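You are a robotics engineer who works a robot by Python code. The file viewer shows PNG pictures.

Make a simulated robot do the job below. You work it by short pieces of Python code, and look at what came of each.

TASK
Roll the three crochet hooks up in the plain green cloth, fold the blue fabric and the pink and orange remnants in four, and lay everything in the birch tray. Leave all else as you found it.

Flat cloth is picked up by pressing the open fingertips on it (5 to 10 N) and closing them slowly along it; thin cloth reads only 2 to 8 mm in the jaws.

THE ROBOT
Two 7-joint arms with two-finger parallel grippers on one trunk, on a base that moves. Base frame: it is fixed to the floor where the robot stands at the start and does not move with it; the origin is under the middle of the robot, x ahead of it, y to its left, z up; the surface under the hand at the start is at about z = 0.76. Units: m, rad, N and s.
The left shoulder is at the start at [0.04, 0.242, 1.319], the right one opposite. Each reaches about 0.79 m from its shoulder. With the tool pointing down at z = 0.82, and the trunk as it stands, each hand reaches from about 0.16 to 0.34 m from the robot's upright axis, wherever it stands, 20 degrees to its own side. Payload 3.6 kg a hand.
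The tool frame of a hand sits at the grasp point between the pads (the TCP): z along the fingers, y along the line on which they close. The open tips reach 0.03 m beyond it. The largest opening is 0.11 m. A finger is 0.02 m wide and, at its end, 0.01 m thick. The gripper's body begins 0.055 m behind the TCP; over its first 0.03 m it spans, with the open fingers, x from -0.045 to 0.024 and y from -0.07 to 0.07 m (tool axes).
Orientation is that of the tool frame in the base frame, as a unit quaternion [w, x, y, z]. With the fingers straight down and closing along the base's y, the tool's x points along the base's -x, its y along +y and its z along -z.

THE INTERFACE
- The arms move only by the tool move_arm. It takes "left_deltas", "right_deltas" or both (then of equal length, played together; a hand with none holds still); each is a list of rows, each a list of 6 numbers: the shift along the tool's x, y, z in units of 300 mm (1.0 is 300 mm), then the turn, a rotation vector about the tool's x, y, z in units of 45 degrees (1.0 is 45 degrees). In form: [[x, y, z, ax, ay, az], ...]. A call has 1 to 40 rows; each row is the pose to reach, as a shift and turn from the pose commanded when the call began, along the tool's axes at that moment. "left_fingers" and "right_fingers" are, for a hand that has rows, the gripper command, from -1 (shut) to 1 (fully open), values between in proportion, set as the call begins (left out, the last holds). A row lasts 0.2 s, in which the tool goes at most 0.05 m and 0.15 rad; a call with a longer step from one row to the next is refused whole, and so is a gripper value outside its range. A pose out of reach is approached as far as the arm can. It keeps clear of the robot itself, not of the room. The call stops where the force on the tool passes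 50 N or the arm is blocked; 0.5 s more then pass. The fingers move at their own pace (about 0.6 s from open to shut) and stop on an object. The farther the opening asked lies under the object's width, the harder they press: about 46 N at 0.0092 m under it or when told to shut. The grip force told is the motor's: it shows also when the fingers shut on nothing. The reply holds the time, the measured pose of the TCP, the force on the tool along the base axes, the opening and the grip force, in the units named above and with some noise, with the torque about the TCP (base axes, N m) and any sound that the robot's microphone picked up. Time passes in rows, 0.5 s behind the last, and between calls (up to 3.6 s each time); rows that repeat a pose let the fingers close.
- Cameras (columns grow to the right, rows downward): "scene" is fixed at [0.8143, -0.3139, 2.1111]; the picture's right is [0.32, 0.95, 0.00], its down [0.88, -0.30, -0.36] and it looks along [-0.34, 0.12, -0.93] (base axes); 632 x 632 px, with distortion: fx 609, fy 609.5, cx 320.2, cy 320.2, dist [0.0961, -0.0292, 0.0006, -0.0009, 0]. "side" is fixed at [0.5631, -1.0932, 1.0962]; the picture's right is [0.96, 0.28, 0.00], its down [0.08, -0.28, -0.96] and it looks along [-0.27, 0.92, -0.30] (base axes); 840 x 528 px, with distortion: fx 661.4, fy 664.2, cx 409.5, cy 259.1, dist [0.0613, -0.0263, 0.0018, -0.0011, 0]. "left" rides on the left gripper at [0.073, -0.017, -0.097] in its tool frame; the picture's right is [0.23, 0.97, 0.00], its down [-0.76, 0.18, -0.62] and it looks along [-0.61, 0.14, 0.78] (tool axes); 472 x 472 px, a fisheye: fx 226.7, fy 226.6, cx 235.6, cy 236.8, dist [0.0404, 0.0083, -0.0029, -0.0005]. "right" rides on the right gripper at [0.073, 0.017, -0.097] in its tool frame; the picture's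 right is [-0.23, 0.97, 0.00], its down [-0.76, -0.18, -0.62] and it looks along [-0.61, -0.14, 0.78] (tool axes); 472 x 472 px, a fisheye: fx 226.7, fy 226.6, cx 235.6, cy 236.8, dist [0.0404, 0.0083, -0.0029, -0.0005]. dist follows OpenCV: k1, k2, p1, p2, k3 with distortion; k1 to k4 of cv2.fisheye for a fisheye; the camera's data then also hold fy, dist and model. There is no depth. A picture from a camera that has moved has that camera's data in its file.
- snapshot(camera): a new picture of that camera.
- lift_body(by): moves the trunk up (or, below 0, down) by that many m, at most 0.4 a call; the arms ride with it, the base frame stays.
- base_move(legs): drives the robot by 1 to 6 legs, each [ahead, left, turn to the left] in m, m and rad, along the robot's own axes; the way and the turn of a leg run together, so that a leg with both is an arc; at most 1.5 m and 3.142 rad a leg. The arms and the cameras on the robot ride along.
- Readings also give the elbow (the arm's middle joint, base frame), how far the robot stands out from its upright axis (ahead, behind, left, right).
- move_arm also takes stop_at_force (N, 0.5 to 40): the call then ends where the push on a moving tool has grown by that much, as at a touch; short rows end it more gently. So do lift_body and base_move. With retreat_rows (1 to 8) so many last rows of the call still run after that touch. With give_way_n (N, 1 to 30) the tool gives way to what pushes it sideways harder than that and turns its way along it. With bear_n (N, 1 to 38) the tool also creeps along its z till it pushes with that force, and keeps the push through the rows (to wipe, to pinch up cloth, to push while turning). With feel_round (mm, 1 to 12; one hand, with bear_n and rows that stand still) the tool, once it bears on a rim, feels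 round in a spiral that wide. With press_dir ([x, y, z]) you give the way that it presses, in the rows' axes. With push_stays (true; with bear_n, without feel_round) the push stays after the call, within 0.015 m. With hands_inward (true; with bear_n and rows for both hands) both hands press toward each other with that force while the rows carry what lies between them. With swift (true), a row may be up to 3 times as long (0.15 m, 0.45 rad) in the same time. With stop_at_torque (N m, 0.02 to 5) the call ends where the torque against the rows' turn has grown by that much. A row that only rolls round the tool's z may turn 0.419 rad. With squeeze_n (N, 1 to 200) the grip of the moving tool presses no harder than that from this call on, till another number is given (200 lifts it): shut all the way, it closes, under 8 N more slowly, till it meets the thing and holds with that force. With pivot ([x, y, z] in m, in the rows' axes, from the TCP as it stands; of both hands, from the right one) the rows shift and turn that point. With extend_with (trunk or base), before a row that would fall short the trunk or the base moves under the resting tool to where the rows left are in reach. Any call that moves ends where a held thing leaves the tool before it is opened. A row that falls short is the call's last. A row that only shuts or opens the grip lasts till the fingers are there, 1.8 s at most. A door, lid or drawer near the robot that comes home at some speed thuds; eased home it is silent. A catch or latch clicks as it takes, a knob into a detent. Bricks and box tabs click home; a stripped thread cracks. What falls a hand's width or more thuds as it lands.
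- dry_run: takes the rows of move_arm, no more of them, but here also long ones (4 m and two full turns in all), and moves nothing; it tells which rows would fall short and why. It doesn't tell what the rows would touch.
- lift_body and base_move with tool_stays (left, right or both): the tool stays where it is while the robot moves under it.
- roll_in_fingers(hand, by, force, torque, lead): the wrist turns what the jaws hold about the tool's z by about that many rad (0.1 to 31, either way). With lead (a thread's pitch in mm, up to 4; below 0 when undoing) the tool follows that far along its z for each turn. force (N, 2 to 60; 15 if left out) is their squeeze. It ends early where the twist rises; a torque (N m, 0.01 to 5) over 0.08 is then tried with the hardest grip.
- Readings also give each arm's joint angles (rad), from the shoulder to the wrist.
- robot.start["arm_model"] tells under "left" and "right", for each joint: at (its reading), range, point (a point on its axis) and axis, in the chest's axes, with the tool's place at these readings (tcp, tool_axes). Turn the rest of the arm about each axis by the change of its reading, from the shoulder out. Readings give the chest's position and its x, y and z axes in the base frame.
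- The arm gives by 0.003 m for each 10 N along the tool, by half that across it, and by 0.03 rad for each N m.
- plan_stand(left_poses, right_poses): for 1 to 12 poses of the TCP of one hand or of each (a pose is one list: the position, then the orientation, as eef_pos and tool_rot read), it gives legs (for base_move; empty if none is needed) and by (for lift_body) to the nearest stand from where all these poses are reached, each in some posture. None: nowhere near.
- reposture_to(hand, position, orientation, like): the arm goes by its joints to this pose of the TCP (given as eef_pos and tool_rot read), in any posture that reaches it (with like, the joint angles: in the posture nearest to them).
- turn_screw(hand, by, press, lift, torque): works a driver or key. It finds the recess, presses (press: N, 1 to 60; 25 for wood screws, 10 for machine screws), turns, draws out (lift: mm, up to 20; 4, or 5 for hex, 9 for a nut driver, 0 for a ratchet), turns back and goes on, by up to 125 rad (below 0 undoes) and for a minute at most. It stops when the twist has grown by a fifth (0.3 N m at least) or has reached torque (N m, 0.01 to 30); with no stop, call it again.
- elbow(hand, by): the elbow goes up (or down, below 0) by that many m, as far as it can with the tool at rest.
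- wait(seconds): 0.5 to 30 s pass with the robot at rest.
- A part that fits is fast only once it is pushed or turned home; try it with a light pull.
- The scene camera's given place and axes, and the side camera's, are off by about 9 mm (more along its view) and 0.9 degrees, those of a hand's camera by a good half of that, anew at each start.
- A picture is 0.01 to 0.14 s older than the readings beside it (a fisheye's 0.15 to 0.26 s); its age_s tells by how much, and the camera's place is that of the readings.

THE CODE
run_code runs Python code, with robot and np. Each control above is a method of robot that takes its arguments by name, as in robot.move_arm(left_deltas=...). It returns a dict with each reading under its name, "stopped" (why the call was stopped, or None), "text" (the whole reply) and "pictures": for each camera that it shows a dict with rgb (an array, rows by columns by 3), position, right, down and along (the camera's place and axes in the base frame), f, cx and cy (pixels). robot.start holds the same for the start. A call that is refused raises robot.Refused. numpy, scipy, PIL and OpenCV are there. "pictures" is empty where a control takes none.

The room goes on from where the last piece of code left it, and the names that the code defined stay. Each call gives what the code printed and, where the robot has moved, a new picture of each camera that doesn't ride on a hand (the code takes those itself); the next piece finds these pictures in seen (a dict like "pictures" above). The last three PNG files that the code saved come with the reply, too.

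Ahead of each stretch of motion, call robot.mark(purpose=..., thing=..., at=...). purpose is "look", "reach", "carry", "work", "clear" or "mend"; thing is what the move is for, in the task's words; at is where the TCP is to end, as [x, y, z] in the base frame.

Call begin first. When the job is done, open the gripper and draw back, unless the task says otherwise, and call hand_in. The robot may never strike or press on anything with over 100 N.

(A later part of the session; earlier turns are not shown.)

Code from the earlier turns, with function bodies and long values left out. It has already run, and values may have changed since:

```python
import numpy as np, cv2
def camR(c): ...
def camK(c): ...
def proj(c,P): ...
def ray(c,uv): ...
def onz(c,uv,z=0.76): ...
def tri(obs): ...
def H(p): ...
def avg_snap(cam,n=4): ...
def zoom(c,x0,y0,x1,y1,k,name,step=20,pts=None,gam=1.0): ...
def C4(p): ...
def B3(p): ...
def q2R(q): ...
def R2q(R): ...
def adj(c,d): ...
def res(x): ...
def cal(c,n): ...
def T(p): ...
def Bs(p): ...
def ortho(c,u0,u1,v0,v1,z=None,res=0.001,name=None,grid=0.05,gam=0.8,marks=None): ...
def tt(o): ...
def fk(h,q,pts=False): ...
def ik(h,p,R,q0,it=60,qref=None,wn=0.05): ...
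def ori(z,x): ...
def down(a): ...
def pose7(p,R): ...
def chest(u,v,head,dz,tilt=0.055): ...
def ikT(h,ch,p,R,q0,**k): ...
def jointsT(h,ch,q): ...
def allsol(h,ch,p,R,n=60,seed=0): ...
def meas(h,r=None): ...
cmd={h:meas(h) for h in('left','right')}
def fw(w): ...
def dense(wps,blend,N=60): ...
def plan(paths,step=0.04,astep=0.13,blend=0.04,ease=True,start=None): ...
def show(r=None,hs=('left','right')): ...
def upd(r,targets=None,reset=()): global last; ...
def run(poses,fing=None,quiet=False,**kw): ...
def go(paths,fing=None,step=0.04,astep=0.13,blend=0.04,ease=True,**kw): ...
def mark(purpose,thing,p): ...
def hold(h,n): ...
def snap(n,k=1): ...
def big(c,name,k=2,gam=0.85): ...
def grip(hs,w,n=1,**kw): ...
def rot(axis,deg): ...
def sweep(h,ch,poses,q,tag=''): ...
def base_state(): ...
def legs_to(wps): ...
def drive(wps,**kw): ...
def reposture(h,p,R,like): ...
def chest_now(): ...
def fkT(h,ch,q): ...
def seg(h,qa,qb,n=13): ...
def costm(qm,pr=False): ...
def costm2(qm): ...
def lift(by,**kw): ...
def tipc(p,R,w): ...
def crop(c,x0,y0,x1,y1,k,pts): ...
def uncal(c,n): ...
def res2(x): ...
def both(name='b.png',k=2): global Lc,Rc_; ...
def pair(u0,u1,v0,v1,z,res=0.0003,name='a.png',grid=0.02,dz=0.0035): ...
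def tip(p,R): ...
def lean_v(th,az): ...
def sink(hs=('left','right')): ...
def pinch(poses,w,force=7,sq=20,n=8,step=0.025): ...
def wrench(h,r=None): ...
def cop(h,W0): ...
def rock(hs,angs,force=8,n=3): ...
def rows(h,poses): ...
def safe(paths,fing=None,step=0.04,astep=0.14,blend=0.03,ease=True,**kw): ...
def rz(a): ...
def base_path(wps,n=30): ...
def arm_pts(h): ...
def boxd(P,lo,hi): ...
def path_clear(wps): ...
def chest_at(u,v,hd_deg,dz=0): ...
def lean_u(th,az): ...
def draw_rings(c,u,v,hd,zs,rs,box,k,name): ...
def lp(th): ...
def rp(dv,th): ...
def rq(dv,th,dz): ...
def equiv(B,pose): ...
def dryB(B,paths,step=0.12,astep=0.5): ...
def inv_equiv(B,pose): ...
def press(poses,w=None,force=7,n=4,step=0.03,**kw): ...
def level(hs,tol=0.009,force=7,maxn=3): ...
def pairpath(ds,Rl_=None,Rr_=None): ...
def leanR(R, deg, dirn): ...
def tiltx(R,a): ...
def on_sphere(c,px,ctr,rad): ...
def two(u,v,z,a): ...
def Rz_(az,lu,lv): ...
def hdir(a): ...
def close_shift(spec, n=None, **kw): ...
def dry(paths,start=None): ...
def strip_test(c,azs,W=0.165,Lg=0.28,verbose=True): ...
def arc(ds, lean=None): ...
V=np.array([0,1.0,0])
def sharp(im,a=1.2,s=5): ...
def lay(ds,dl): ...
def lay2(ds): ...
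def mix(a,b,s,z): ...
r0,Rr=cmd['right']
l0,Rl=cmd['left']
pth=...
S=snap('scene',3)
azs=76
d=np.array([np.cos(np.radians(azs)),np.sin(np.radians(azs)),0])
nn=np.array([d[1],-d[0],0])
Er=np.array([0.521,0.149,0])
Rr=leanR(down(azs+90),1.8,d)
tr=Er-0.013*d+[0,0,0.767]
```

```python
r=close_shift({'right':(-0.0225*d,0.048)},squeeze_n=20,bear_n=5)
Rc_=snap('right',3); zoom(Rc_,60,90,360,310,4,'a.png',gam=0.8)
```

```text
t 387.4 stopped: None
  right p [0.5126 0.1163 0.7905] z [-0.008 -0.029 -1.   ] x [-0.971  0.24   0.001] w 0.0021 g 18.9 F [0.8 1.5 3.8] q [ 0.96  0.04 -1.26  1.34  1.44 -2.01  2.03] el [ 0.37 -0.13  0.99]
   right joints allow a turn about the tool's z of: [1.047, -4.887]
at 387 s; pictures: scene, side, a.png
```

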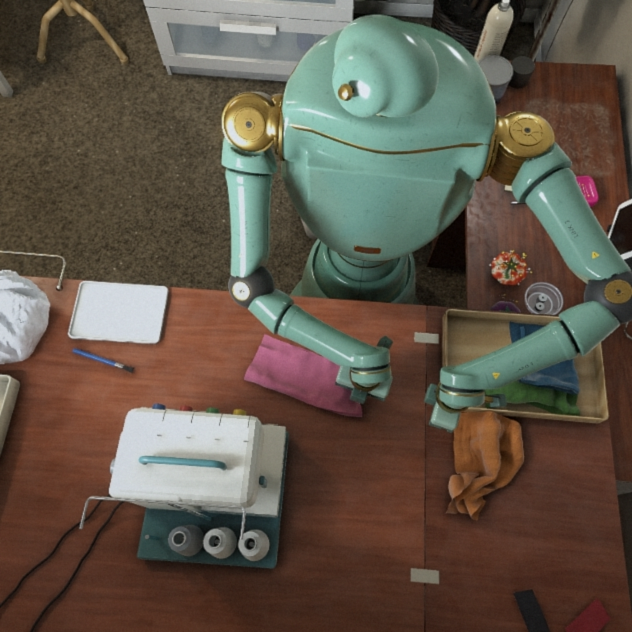

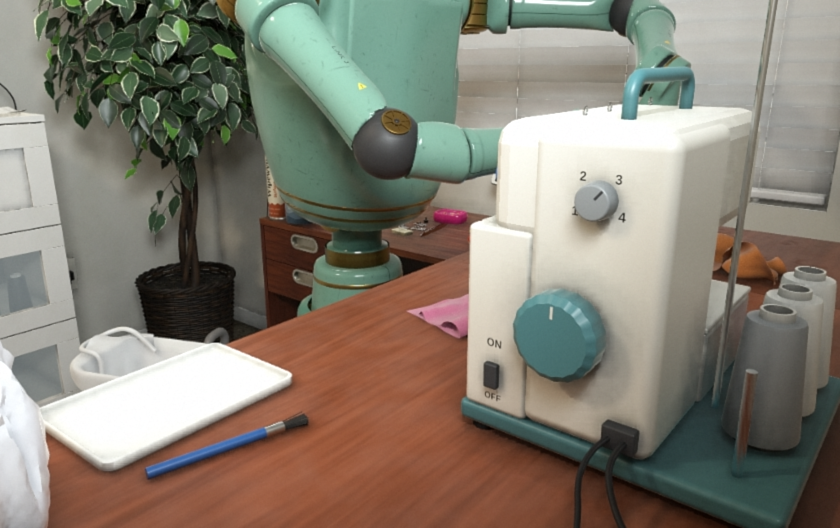

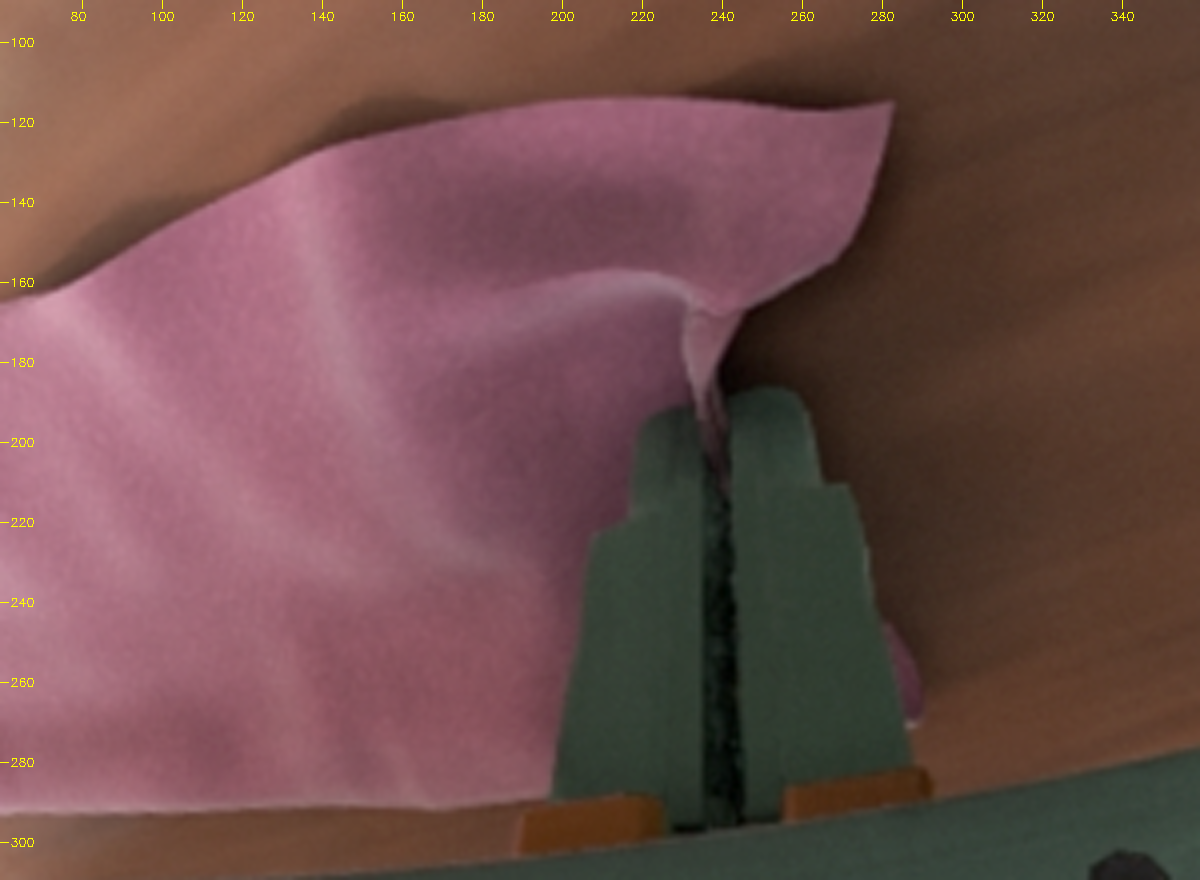

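```python
t0=cmd['right'][0]+0.03*cmd['right'][1][:,2]; Rr=down(165)
dd=np.array([0.447,-0.096,0])-t0*[1,1,0]; Ld=np.linalg.norm(dd); dd/=Ld; print(t0,Ld)
def a1(ds): return {'right':[tip(t0+s*dd+[0,0,z],Rr) for s,z in ds]}
mark('work','pink remnant',[0.447,-0.096,0.805])
r=safe(a1([(0.008,0.03),(0.045,0.078),(0.11,0.105)]),step=0.018,blend=0.03)
both('b.png'); S=snap('scene',3); ortho(S,0.32,0.66,-0.2,0.22,z=0.767,res=0.0004,name='a.png')
```

```text
[0.5122 0.1152 0.7594] 0.221047762224478
t 389.9 stopped: None
  right p [0.4801 0.0093 0.8938] z [ 0.002  0.    -1.   ] x [-0.965  0.261 -0.002] w 0.0021 g 18.7 F [0.2 0.9 0.4] q [ 1.09  0.44 -1.23  1.92  1.87 -2.25  2.35] el [ 0.37 -0.25  1.04]
   right joints allow a turn about the tool's z of: [0.698, -5.585]
at 390 s; pictures: scene, side, b.png, a.png
```

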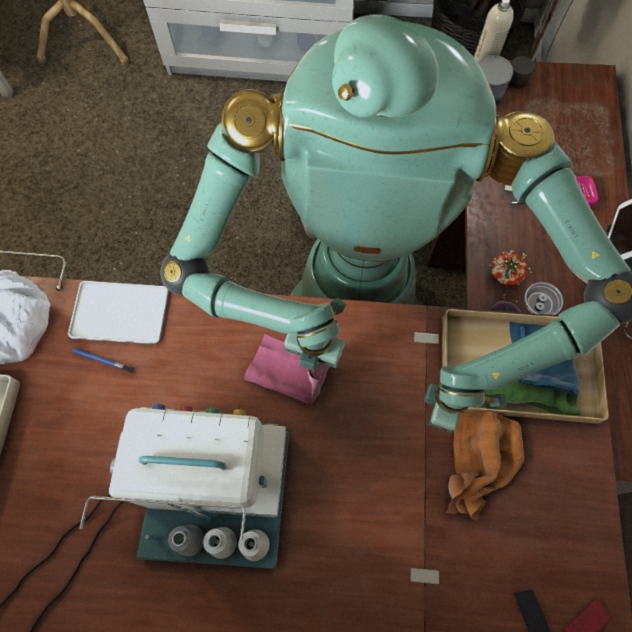

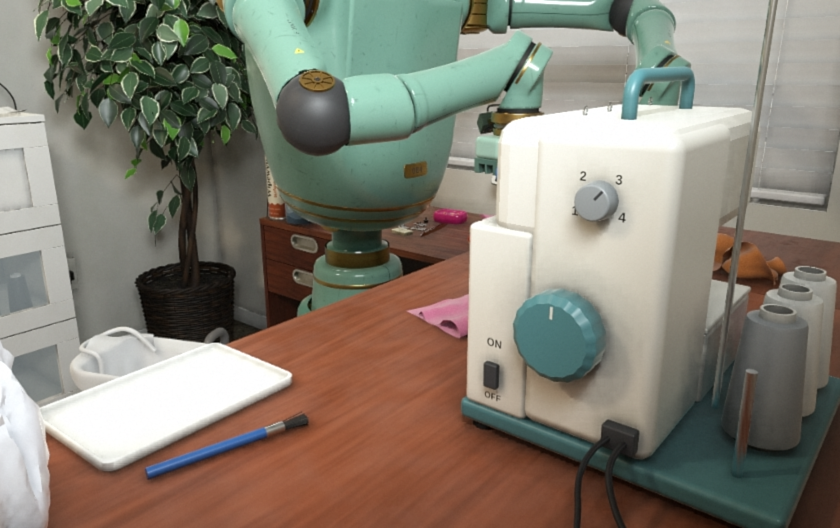

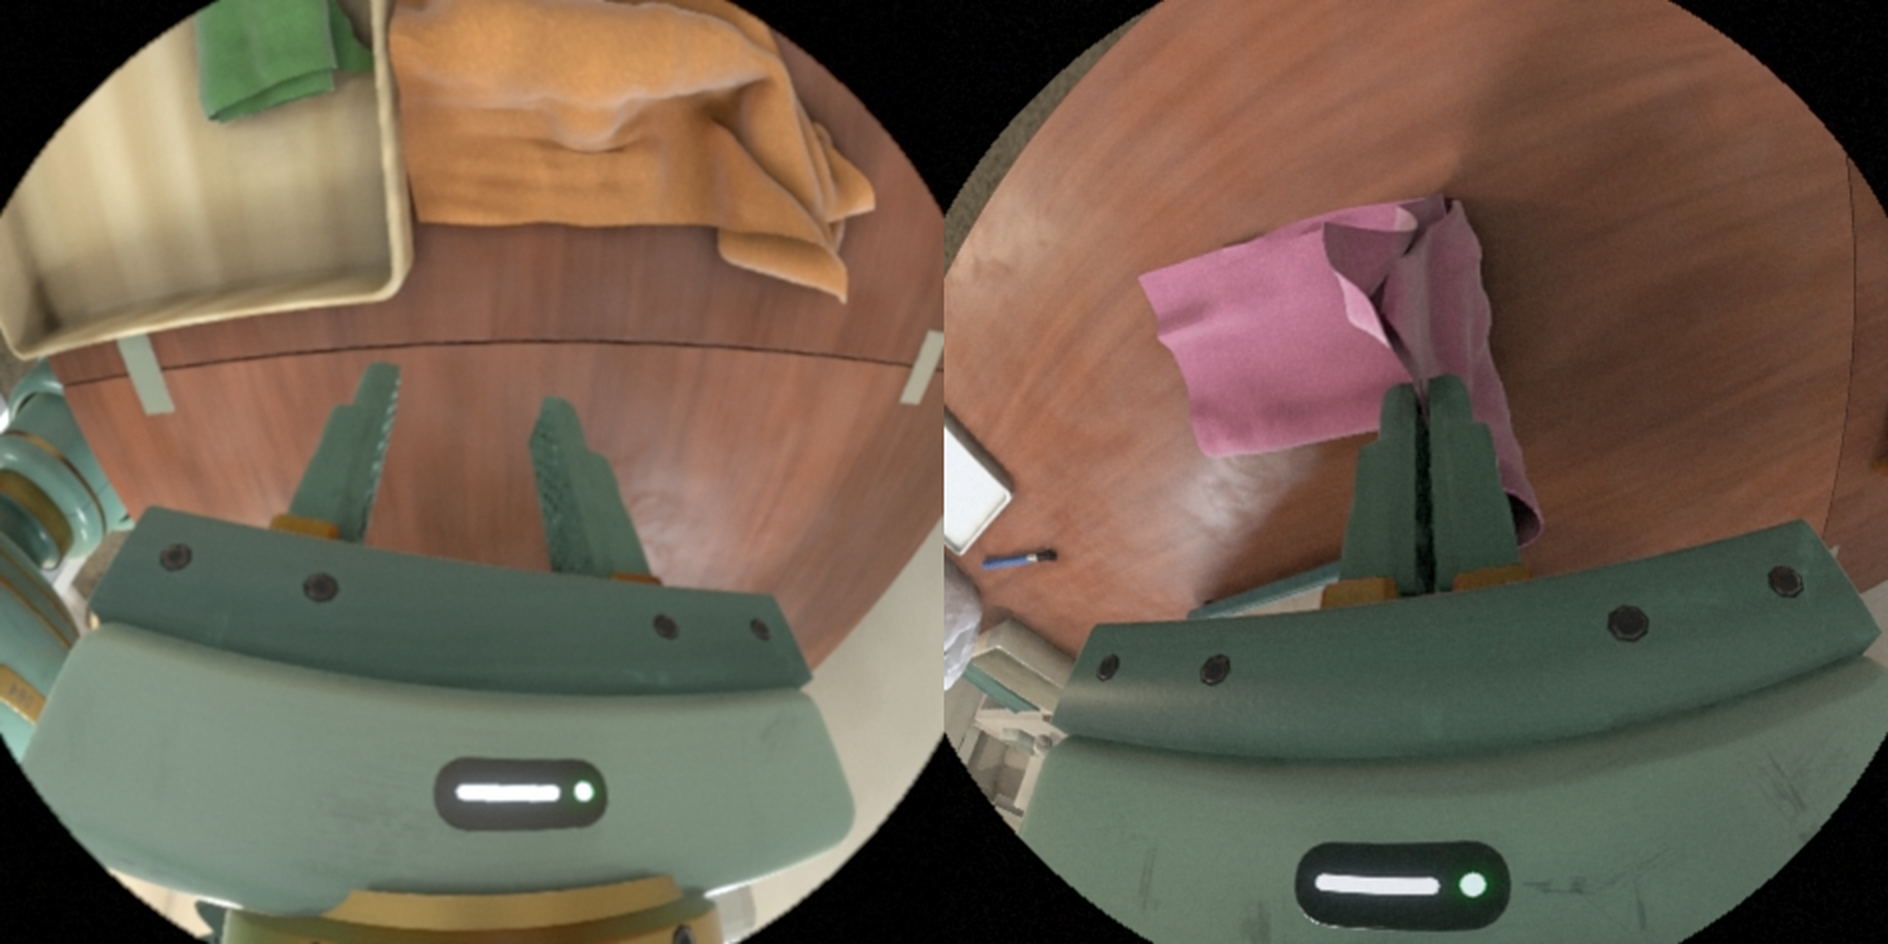

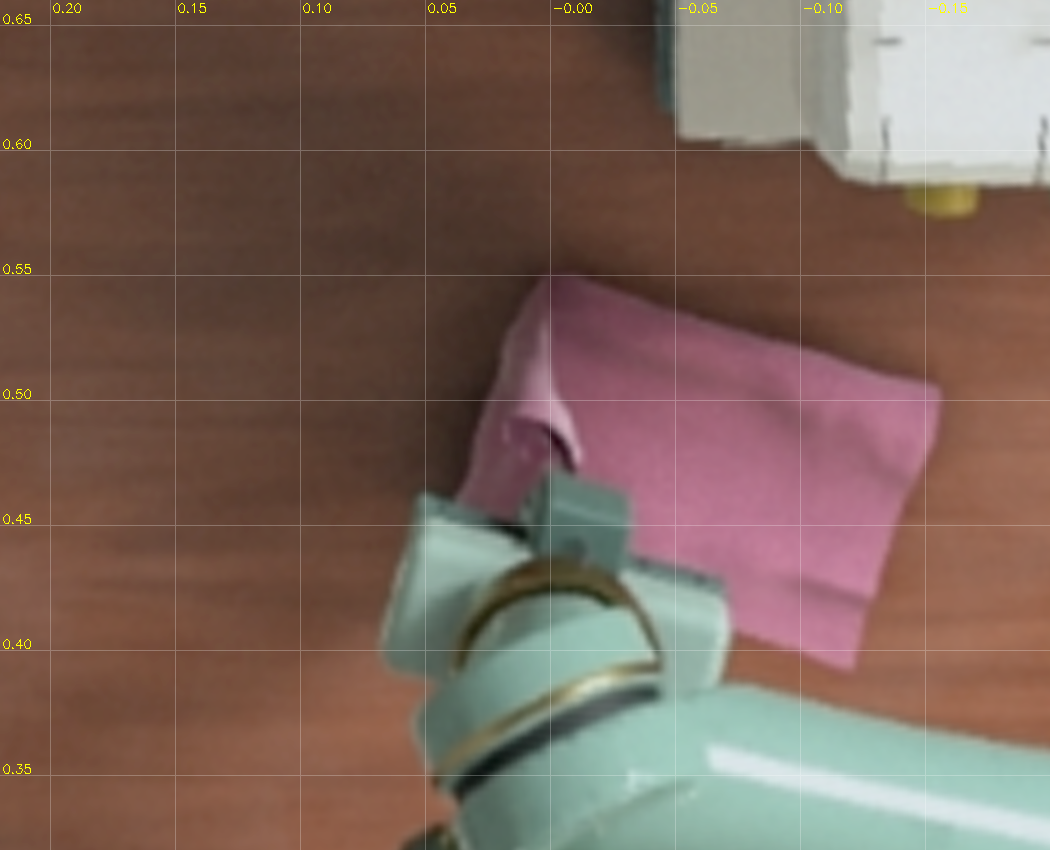

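```python
r=safe(a1([(0.168,0.085),(0.208,0.05),(0.222,0.02)]),step=0.016,blend=0.025)
Rc_=snap('right',3); zoom(Rc_,130,70,430,310,4,'a.png',gam=0.8); S=snap('scene',3); ortho(S,0.32,0.66,-0.2,0.22,z=0.767,res=0.0004,name='b.png')
```

```text
t 392.6 stopped: None
  right p [ 0.4463 -0.0975  0.8097] z [ 0.004  0.002 -1.   ] x [-0.964  0.264 -0.003] w 0.0021 g 19.2 F [-0.1  0.7  0.3] q [ 0.75  0.74 -1.09  2.01  1.53 -1.99  1.95] el [ 0.28 -0.33  1.  ]
   right joints allow a turn about the tool's z of: [1.047, -4.887]
at 393 s; pictures: scene, side, a.png, b.png
```

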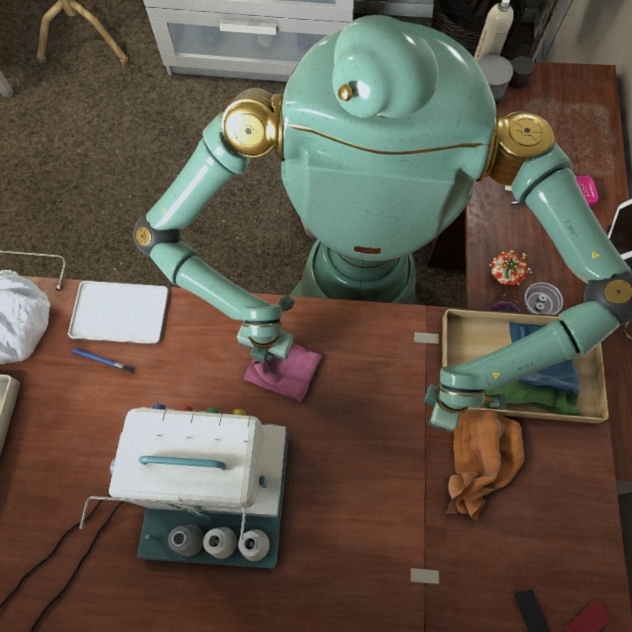

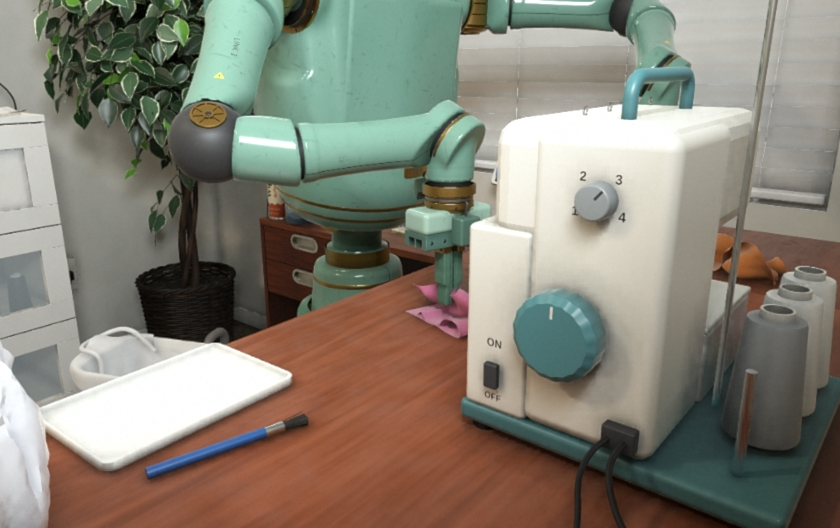

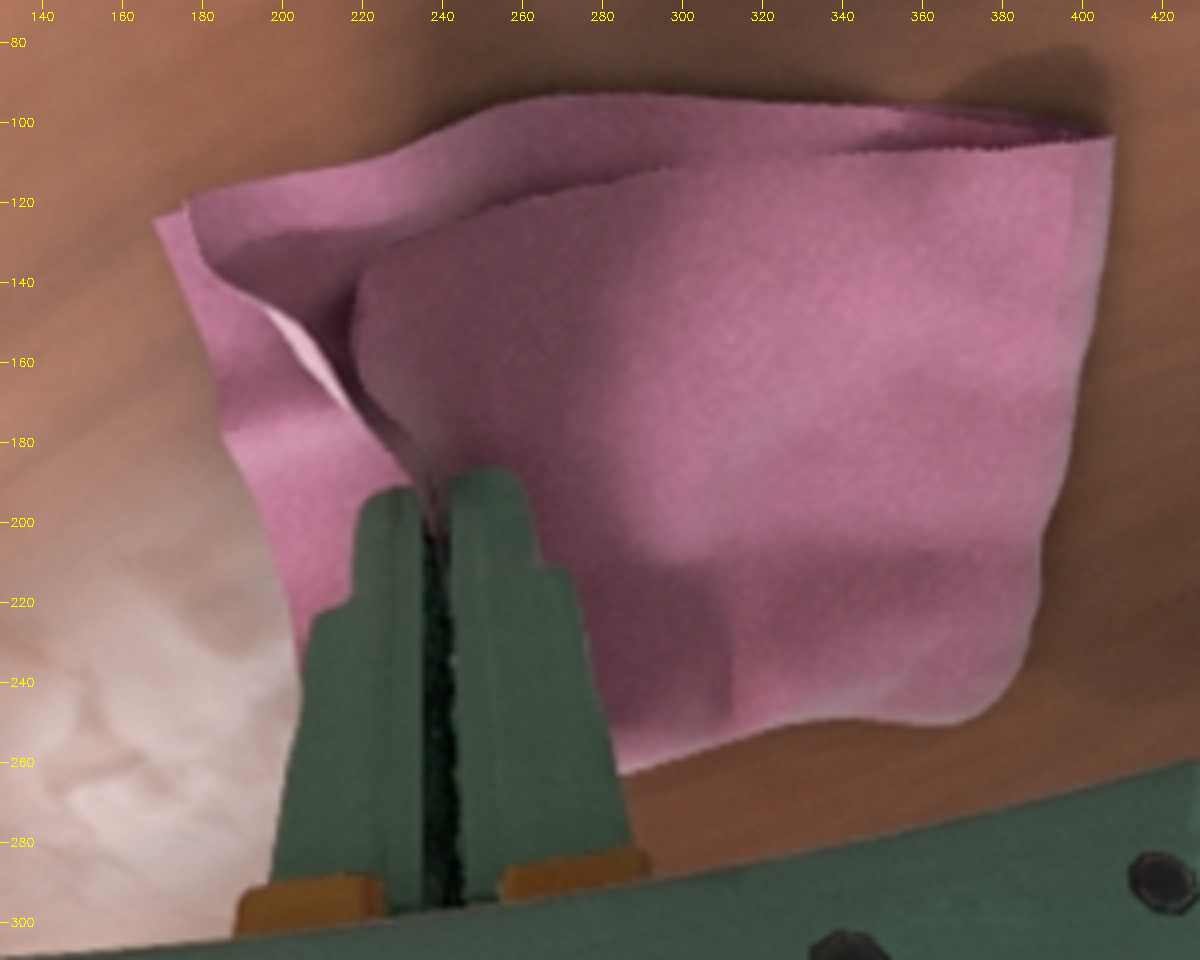

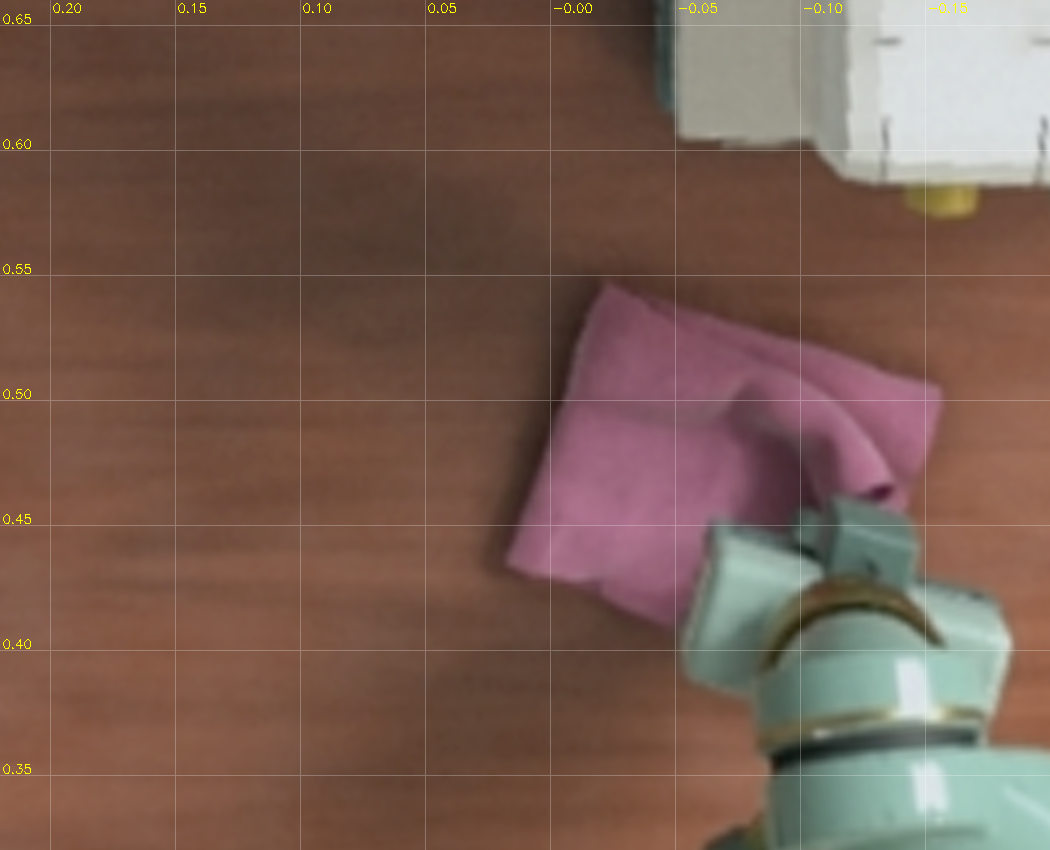

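```python
mark('clear','pink remnant',tip(t0+0.275*dd+[0,0,0.08],Rr)[0])
r=safe(a1([(0.225,0.015),(0.238,0.012),(0.268,0.012),(0.276,0.03),(0.276,0.08)]),{'right':0.03},step=0.010,blend=0.006)
Rc_=snap('right',3); zoom(Rc_,180,70,450,300,4,'a.png',gam=0.8); S=snap('scene',3); ortho(S,0.32,0.66,-0.2,0.22,z=0.767,res=0.0004,name='b.png')
```

```text
t 395.5 stopped: None
  right p [ 0.4303 -0.149   0.8694] z [ 0.001 -0.008 -1.   ] x [-0.967  0.256 -0.003] w 0.0299 g 0.0 F [-0.2  1.   0.1] q [ 0.82  0.96 -1.02  2.19  1.74 -2.04  1.96] el [ 0.26 -0.38  1.05]
   right joints allow a turn about the tool's z of: [1.047, -5.061]
at 396 s; pictures: scene, side, a.png, b.png
```

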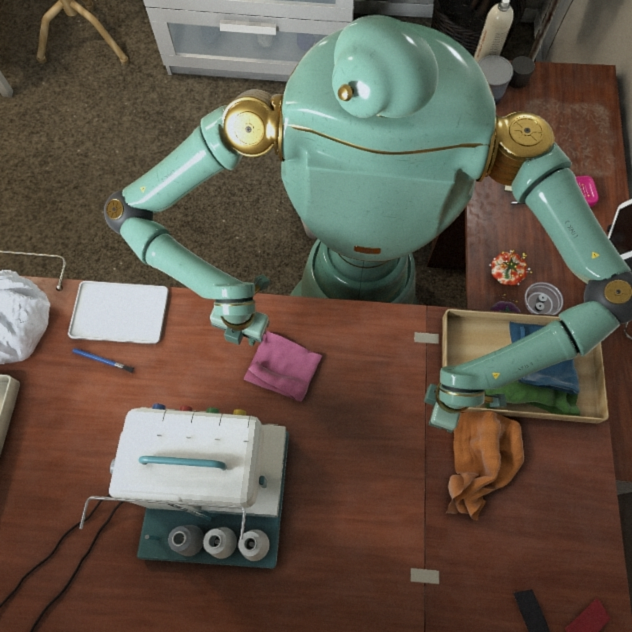

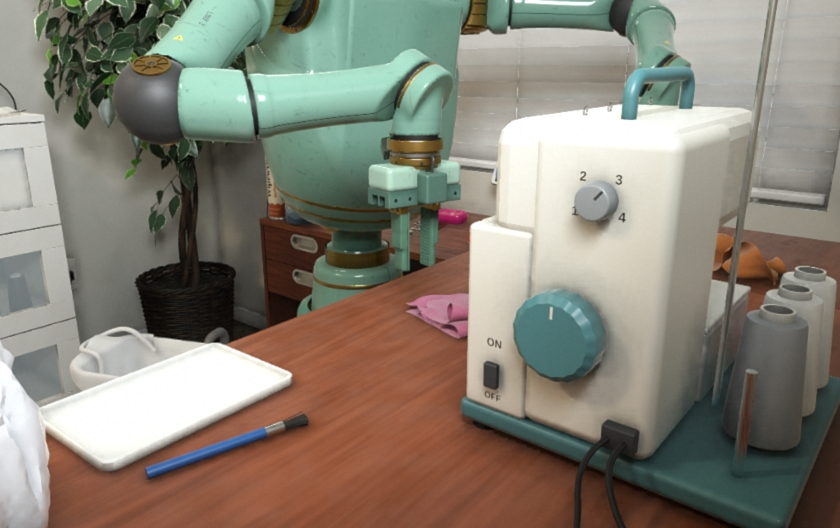

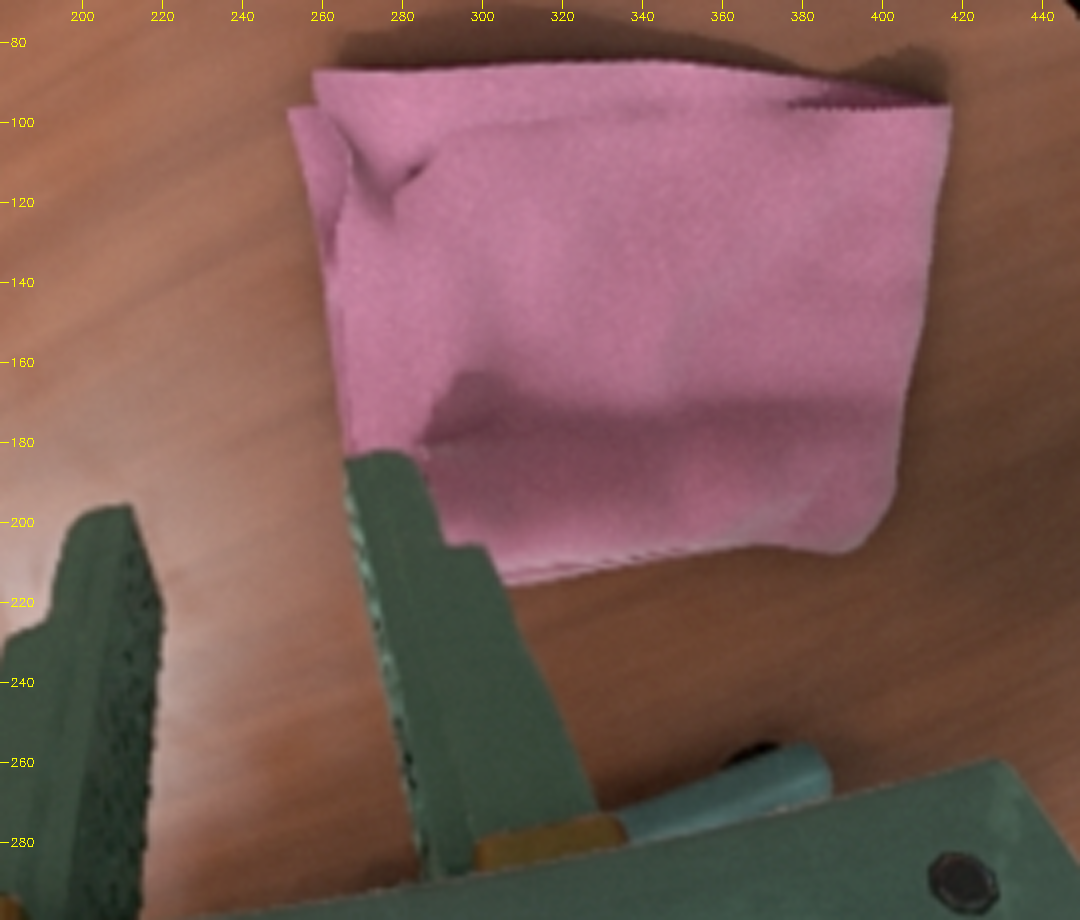

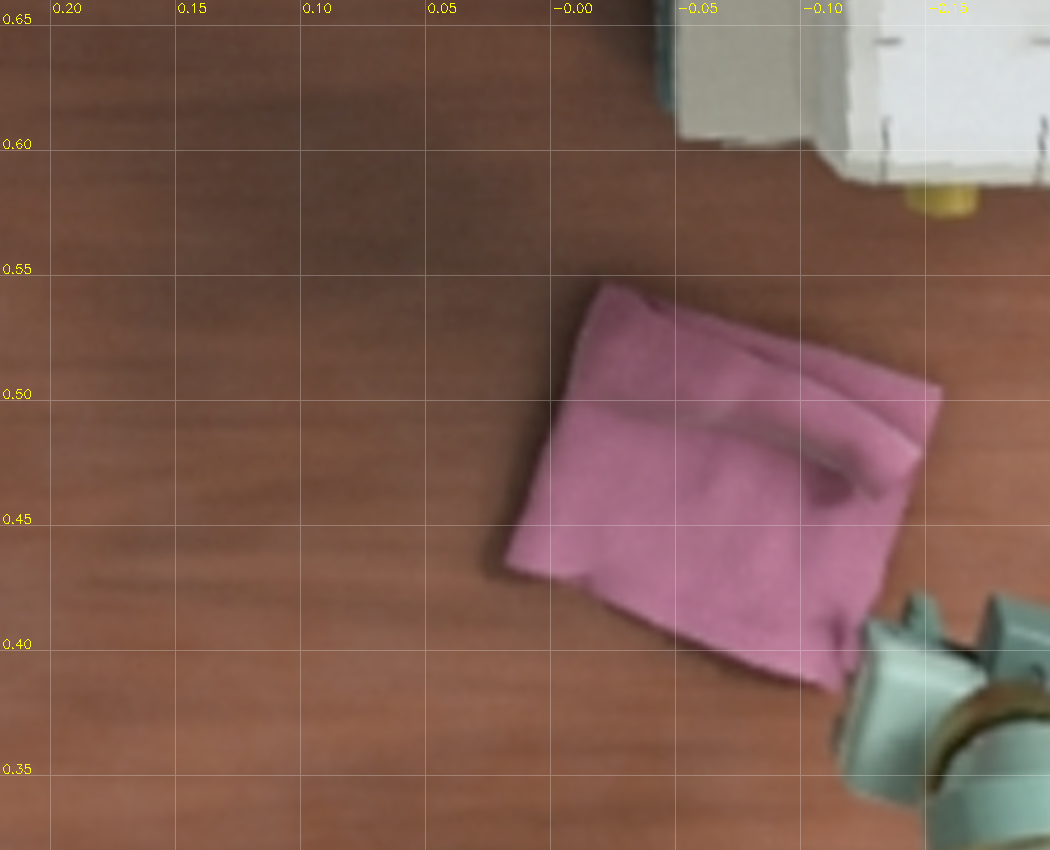

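```python
azs=71; d=np.array([np.cos(np.radians(azs)),np.sin(np.radians(azs)),0]); nn=np.array([d[1],-d[0],0])
E=np.array([0.501,0.003,0]); Rl=down(azs-90)
p=E-0.004*d+[0,0,0.799]
mark('reach','pink remnant',p)
r=safe({'left':[(np.array([0.53,0.11,0.87]),down(15)),(p+[0,0.002,0.035],Rl)],'right':[(np.array([0.42,-0.17,0.875]),down(170)),(np.array([0.41,-0.185,0.88]),down(175))]},{'left':0.044},step=0.04,blend=0.05)
Lc=snap('left',3); ortho(Lc,0.40,0.60,-0.12,0.08,z=0.774,res=0.00025,grid=0.02,name='b.png'); zoom(Lc,130,70,430,310,4,'a.png',gam=0.8)
```

```text
t 398.5 stopped: None
  left p [ 0.5001 -0.      0.8337] z [-0.     0.004 -1.   ] x [ 0.944 -0.329 -0.001] w 0.0455 g 0.0 F [0.  0.  0.4] q [ 1.44 -0.11 -1.82  1.26  1.83 -1.54 -1.54] el [0.45 0.27 1.11]
  right p [ 0.4102 -0.1851  0.8803] z [ 0.    -0.002 -1.   ] x [-0.996  0.092 -0.   ] w 0.0299 g 0.1 F [0.2 0.8 0.2] q [ 0.75  1.11 -0.96  2.26  1.74 -1.95  1.7 ] el [ 0.22 -0.41  1.08]
   left joints allow a turn about the tool's z of: [1.396, -4.887] | right joints allow a turn about the tool's z of: [1.222, -4.712]
at 399 s; pictures: scene, side, b.png, a.png
```

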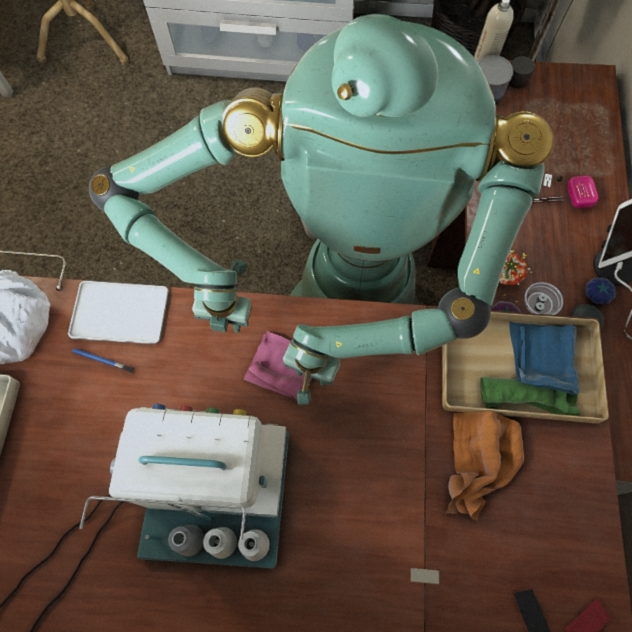

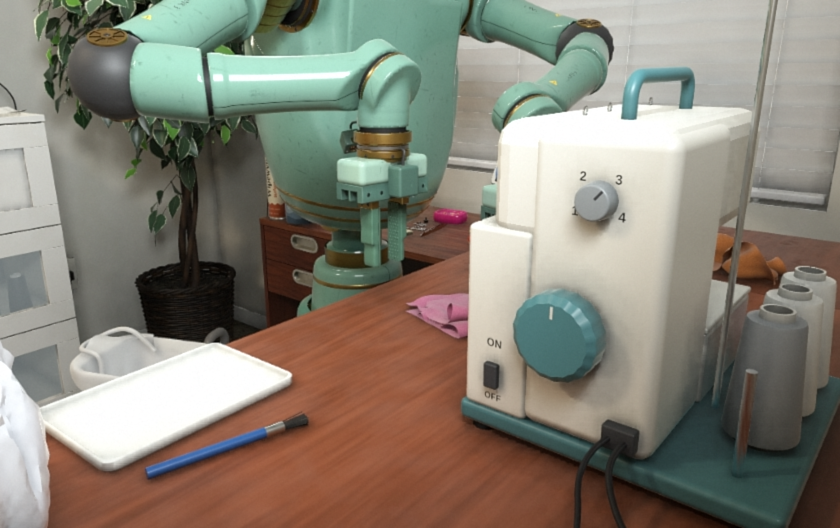

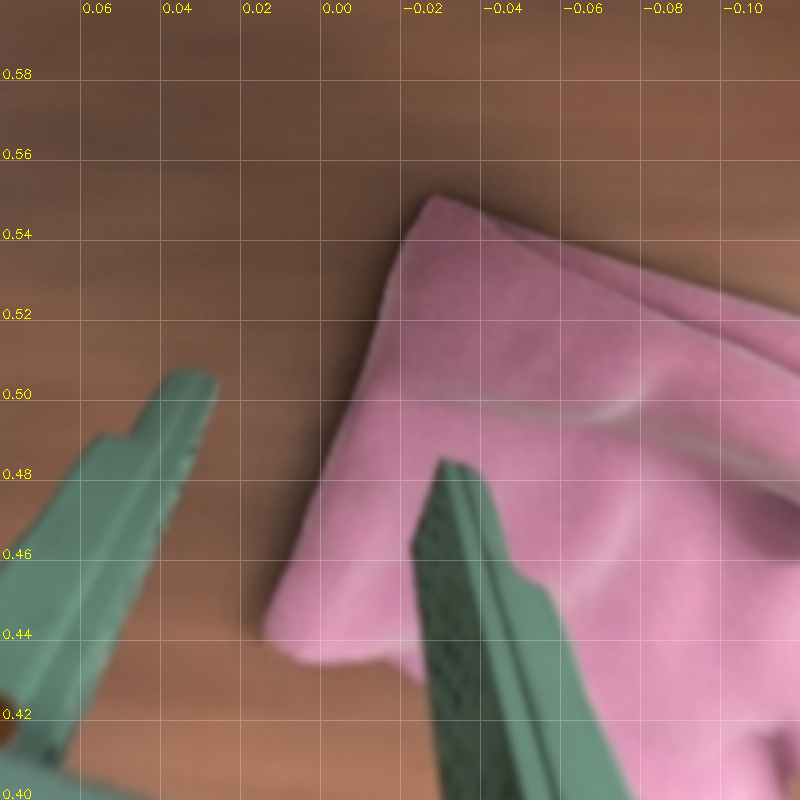

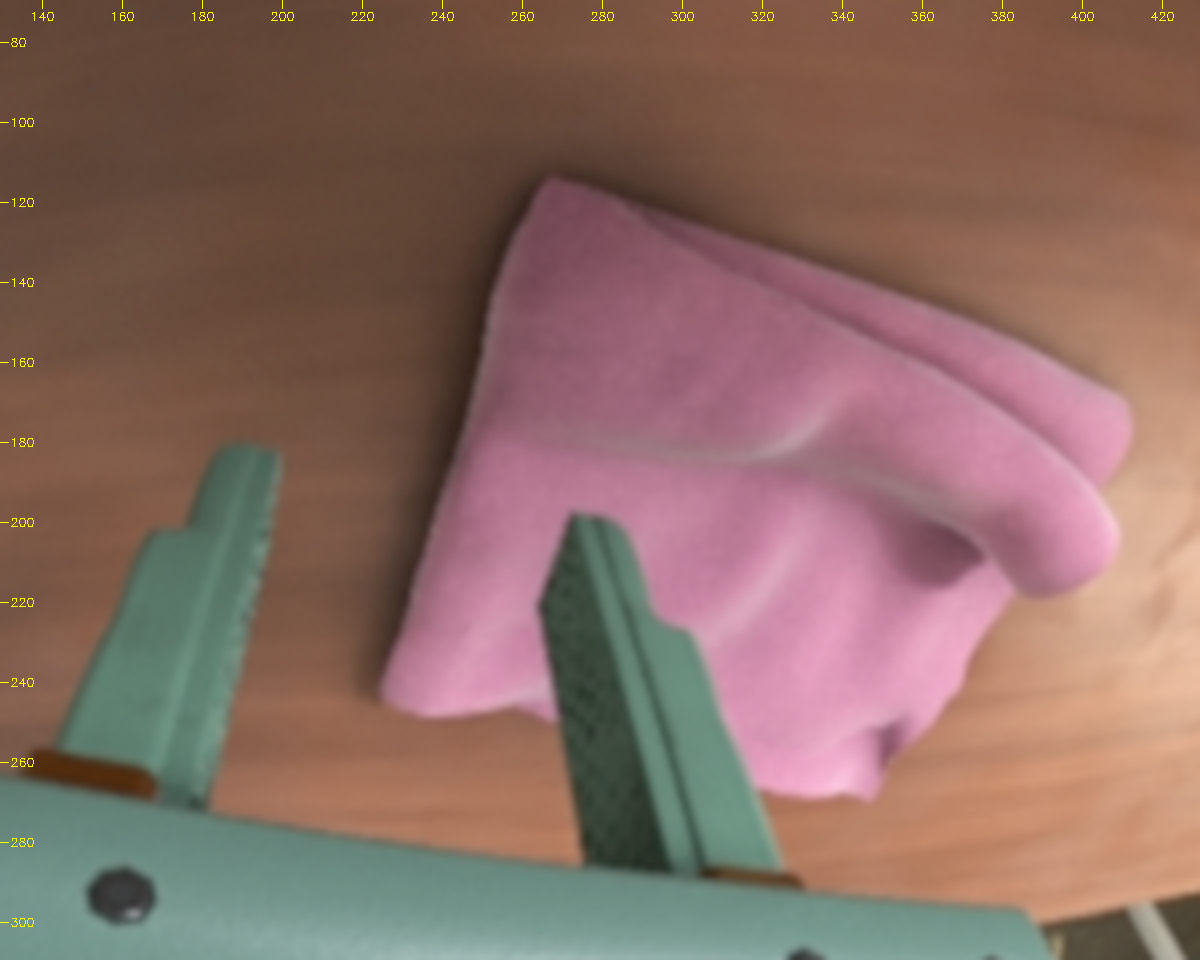

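```python
E=np.array([0.495,-0.007,0]); p=E-0.006*d+[0,0,0.799]
r=safe({'left':[(p+[0,0,0.02],Rl),(p,Rl)]},step=0.02,blend=0.01)
if r is not None: r=close_shift({'left':(-0.019*d+np.array([0,0,-0.002]),0.046)},squeeze_n=20)
Lc=snap('left',2); zoom(Lc,130,60,440,310,3,'a.png',gam=0.8)
```

```text
t 399.6 stopped: None
  left p [ 0.494  -0.0129  0.7986] z [-0.     0.002 -1.   ] x [ 0.946 -0.323 -0.001] w 0.0455 g 0.0 F [-0.2 -0.2  0.2] q [ 1.36 -0.18 -1.84  1.14  1.76 -1.49 -1.59] el [0.43 0.25 1.09]
   left joints allow a turn about the tool's z of: [1.396, -4.712]
t 402.5 stopped: None
  left p [ 0.4878 -0.0311  0.7973] z [ 0.002  0.    -1.   ] x [ 0.946 -0.323  0.002] w 0.0028 g 19.5 F [-0.2  0.1  1.3] q [ 1.34 -0.24 -1.83  1.07  1.76 -1.49 -1.59] el [0.43 0.24 1.08]
   left joints allow a turn about the tool's z of: [1.396, -4.712]
at 403 s; pictures: scene, side, a.png
```

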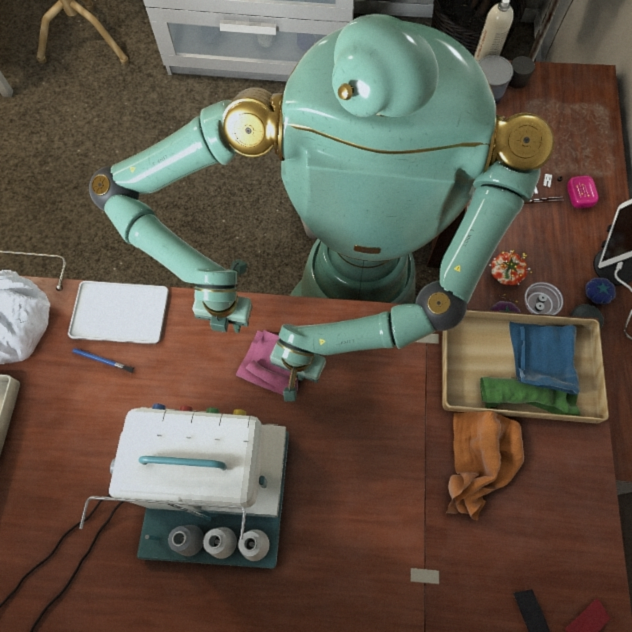

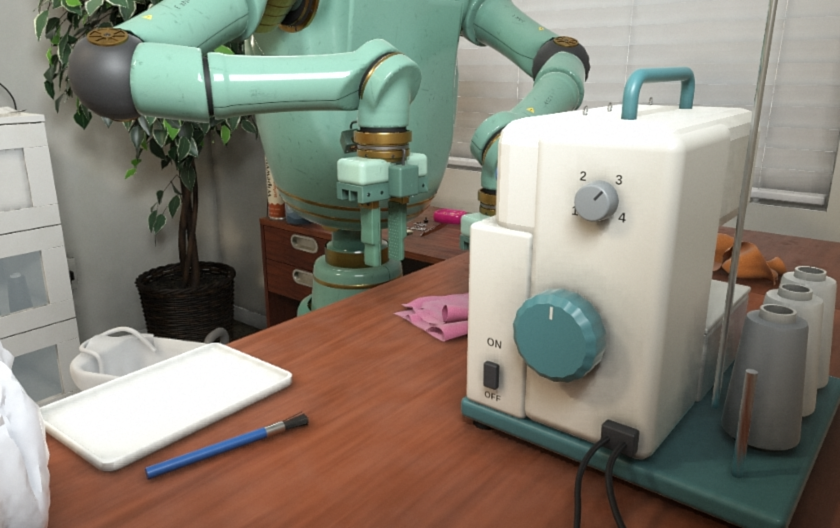

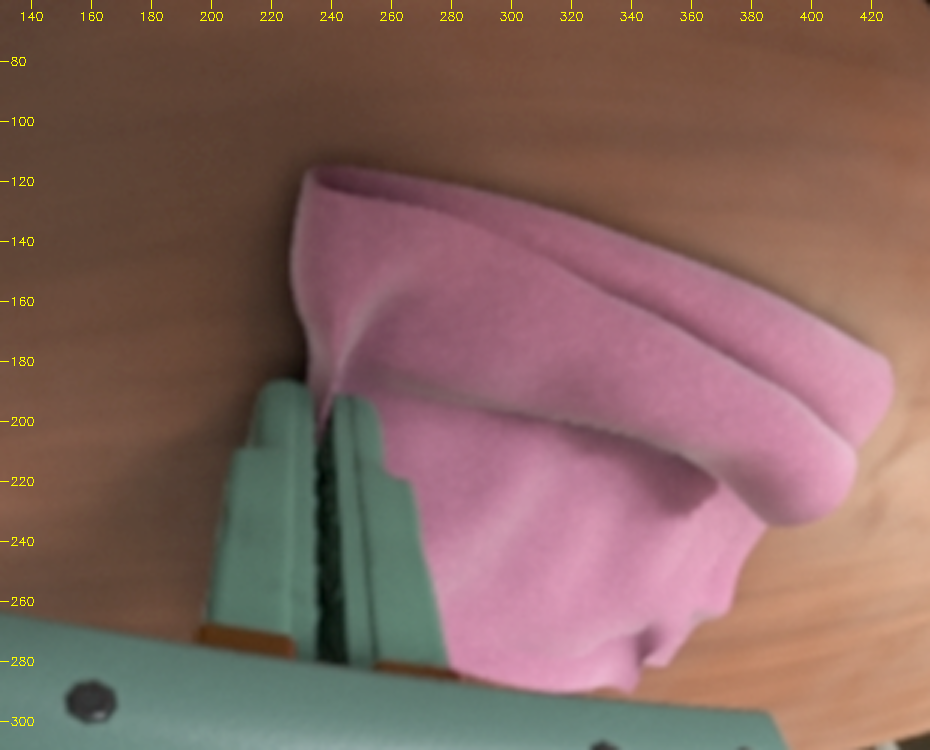

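```python
mark('carry','pink remnant',[0.388,0.452,0.815])
Rc1=leanR(down(-8),10,V); Rc2=leanR(down(0),18,V)
r=safe({'left':[tip([0.484,0.0,0.795],leanR(down(-16),4,V)),tip([0.425,0.10,0.83],Rc1),tip([0.392,0.17,0.84],Rc2),tip([0.389,0.26,0.843],Rc2),tip([0.389,0.36,0.843],Rc2)]},step=0.028,blend=0.04)
Lc=snap('left',2); zoom(Lc,0,0,472,330,2,'a.png',gam=0.8); S=snap('scene',2); ortho(S,0.26,0.62,0.15,0.68,z=0.805,res=0.0006,name='b.png')
```

```text
t 406.4 stopped: None
  left p [0.3877 0.3699 0.8699] z [ 0.004 -0.311 -0.95 ] x [ 1.    -0.     0.004] w 0.0028 g 20.1 F [-0.4  0.2  1.2] q [ 1.44  1.42 -1.9   2.36  1.57 -1.08 -1.85] el [0.24 0.65 1.17]
   left joints allow a turn about the tool's z of: [1.047, -4.712]
at 406 s; pictures: scene, side, a.png, b.png
```

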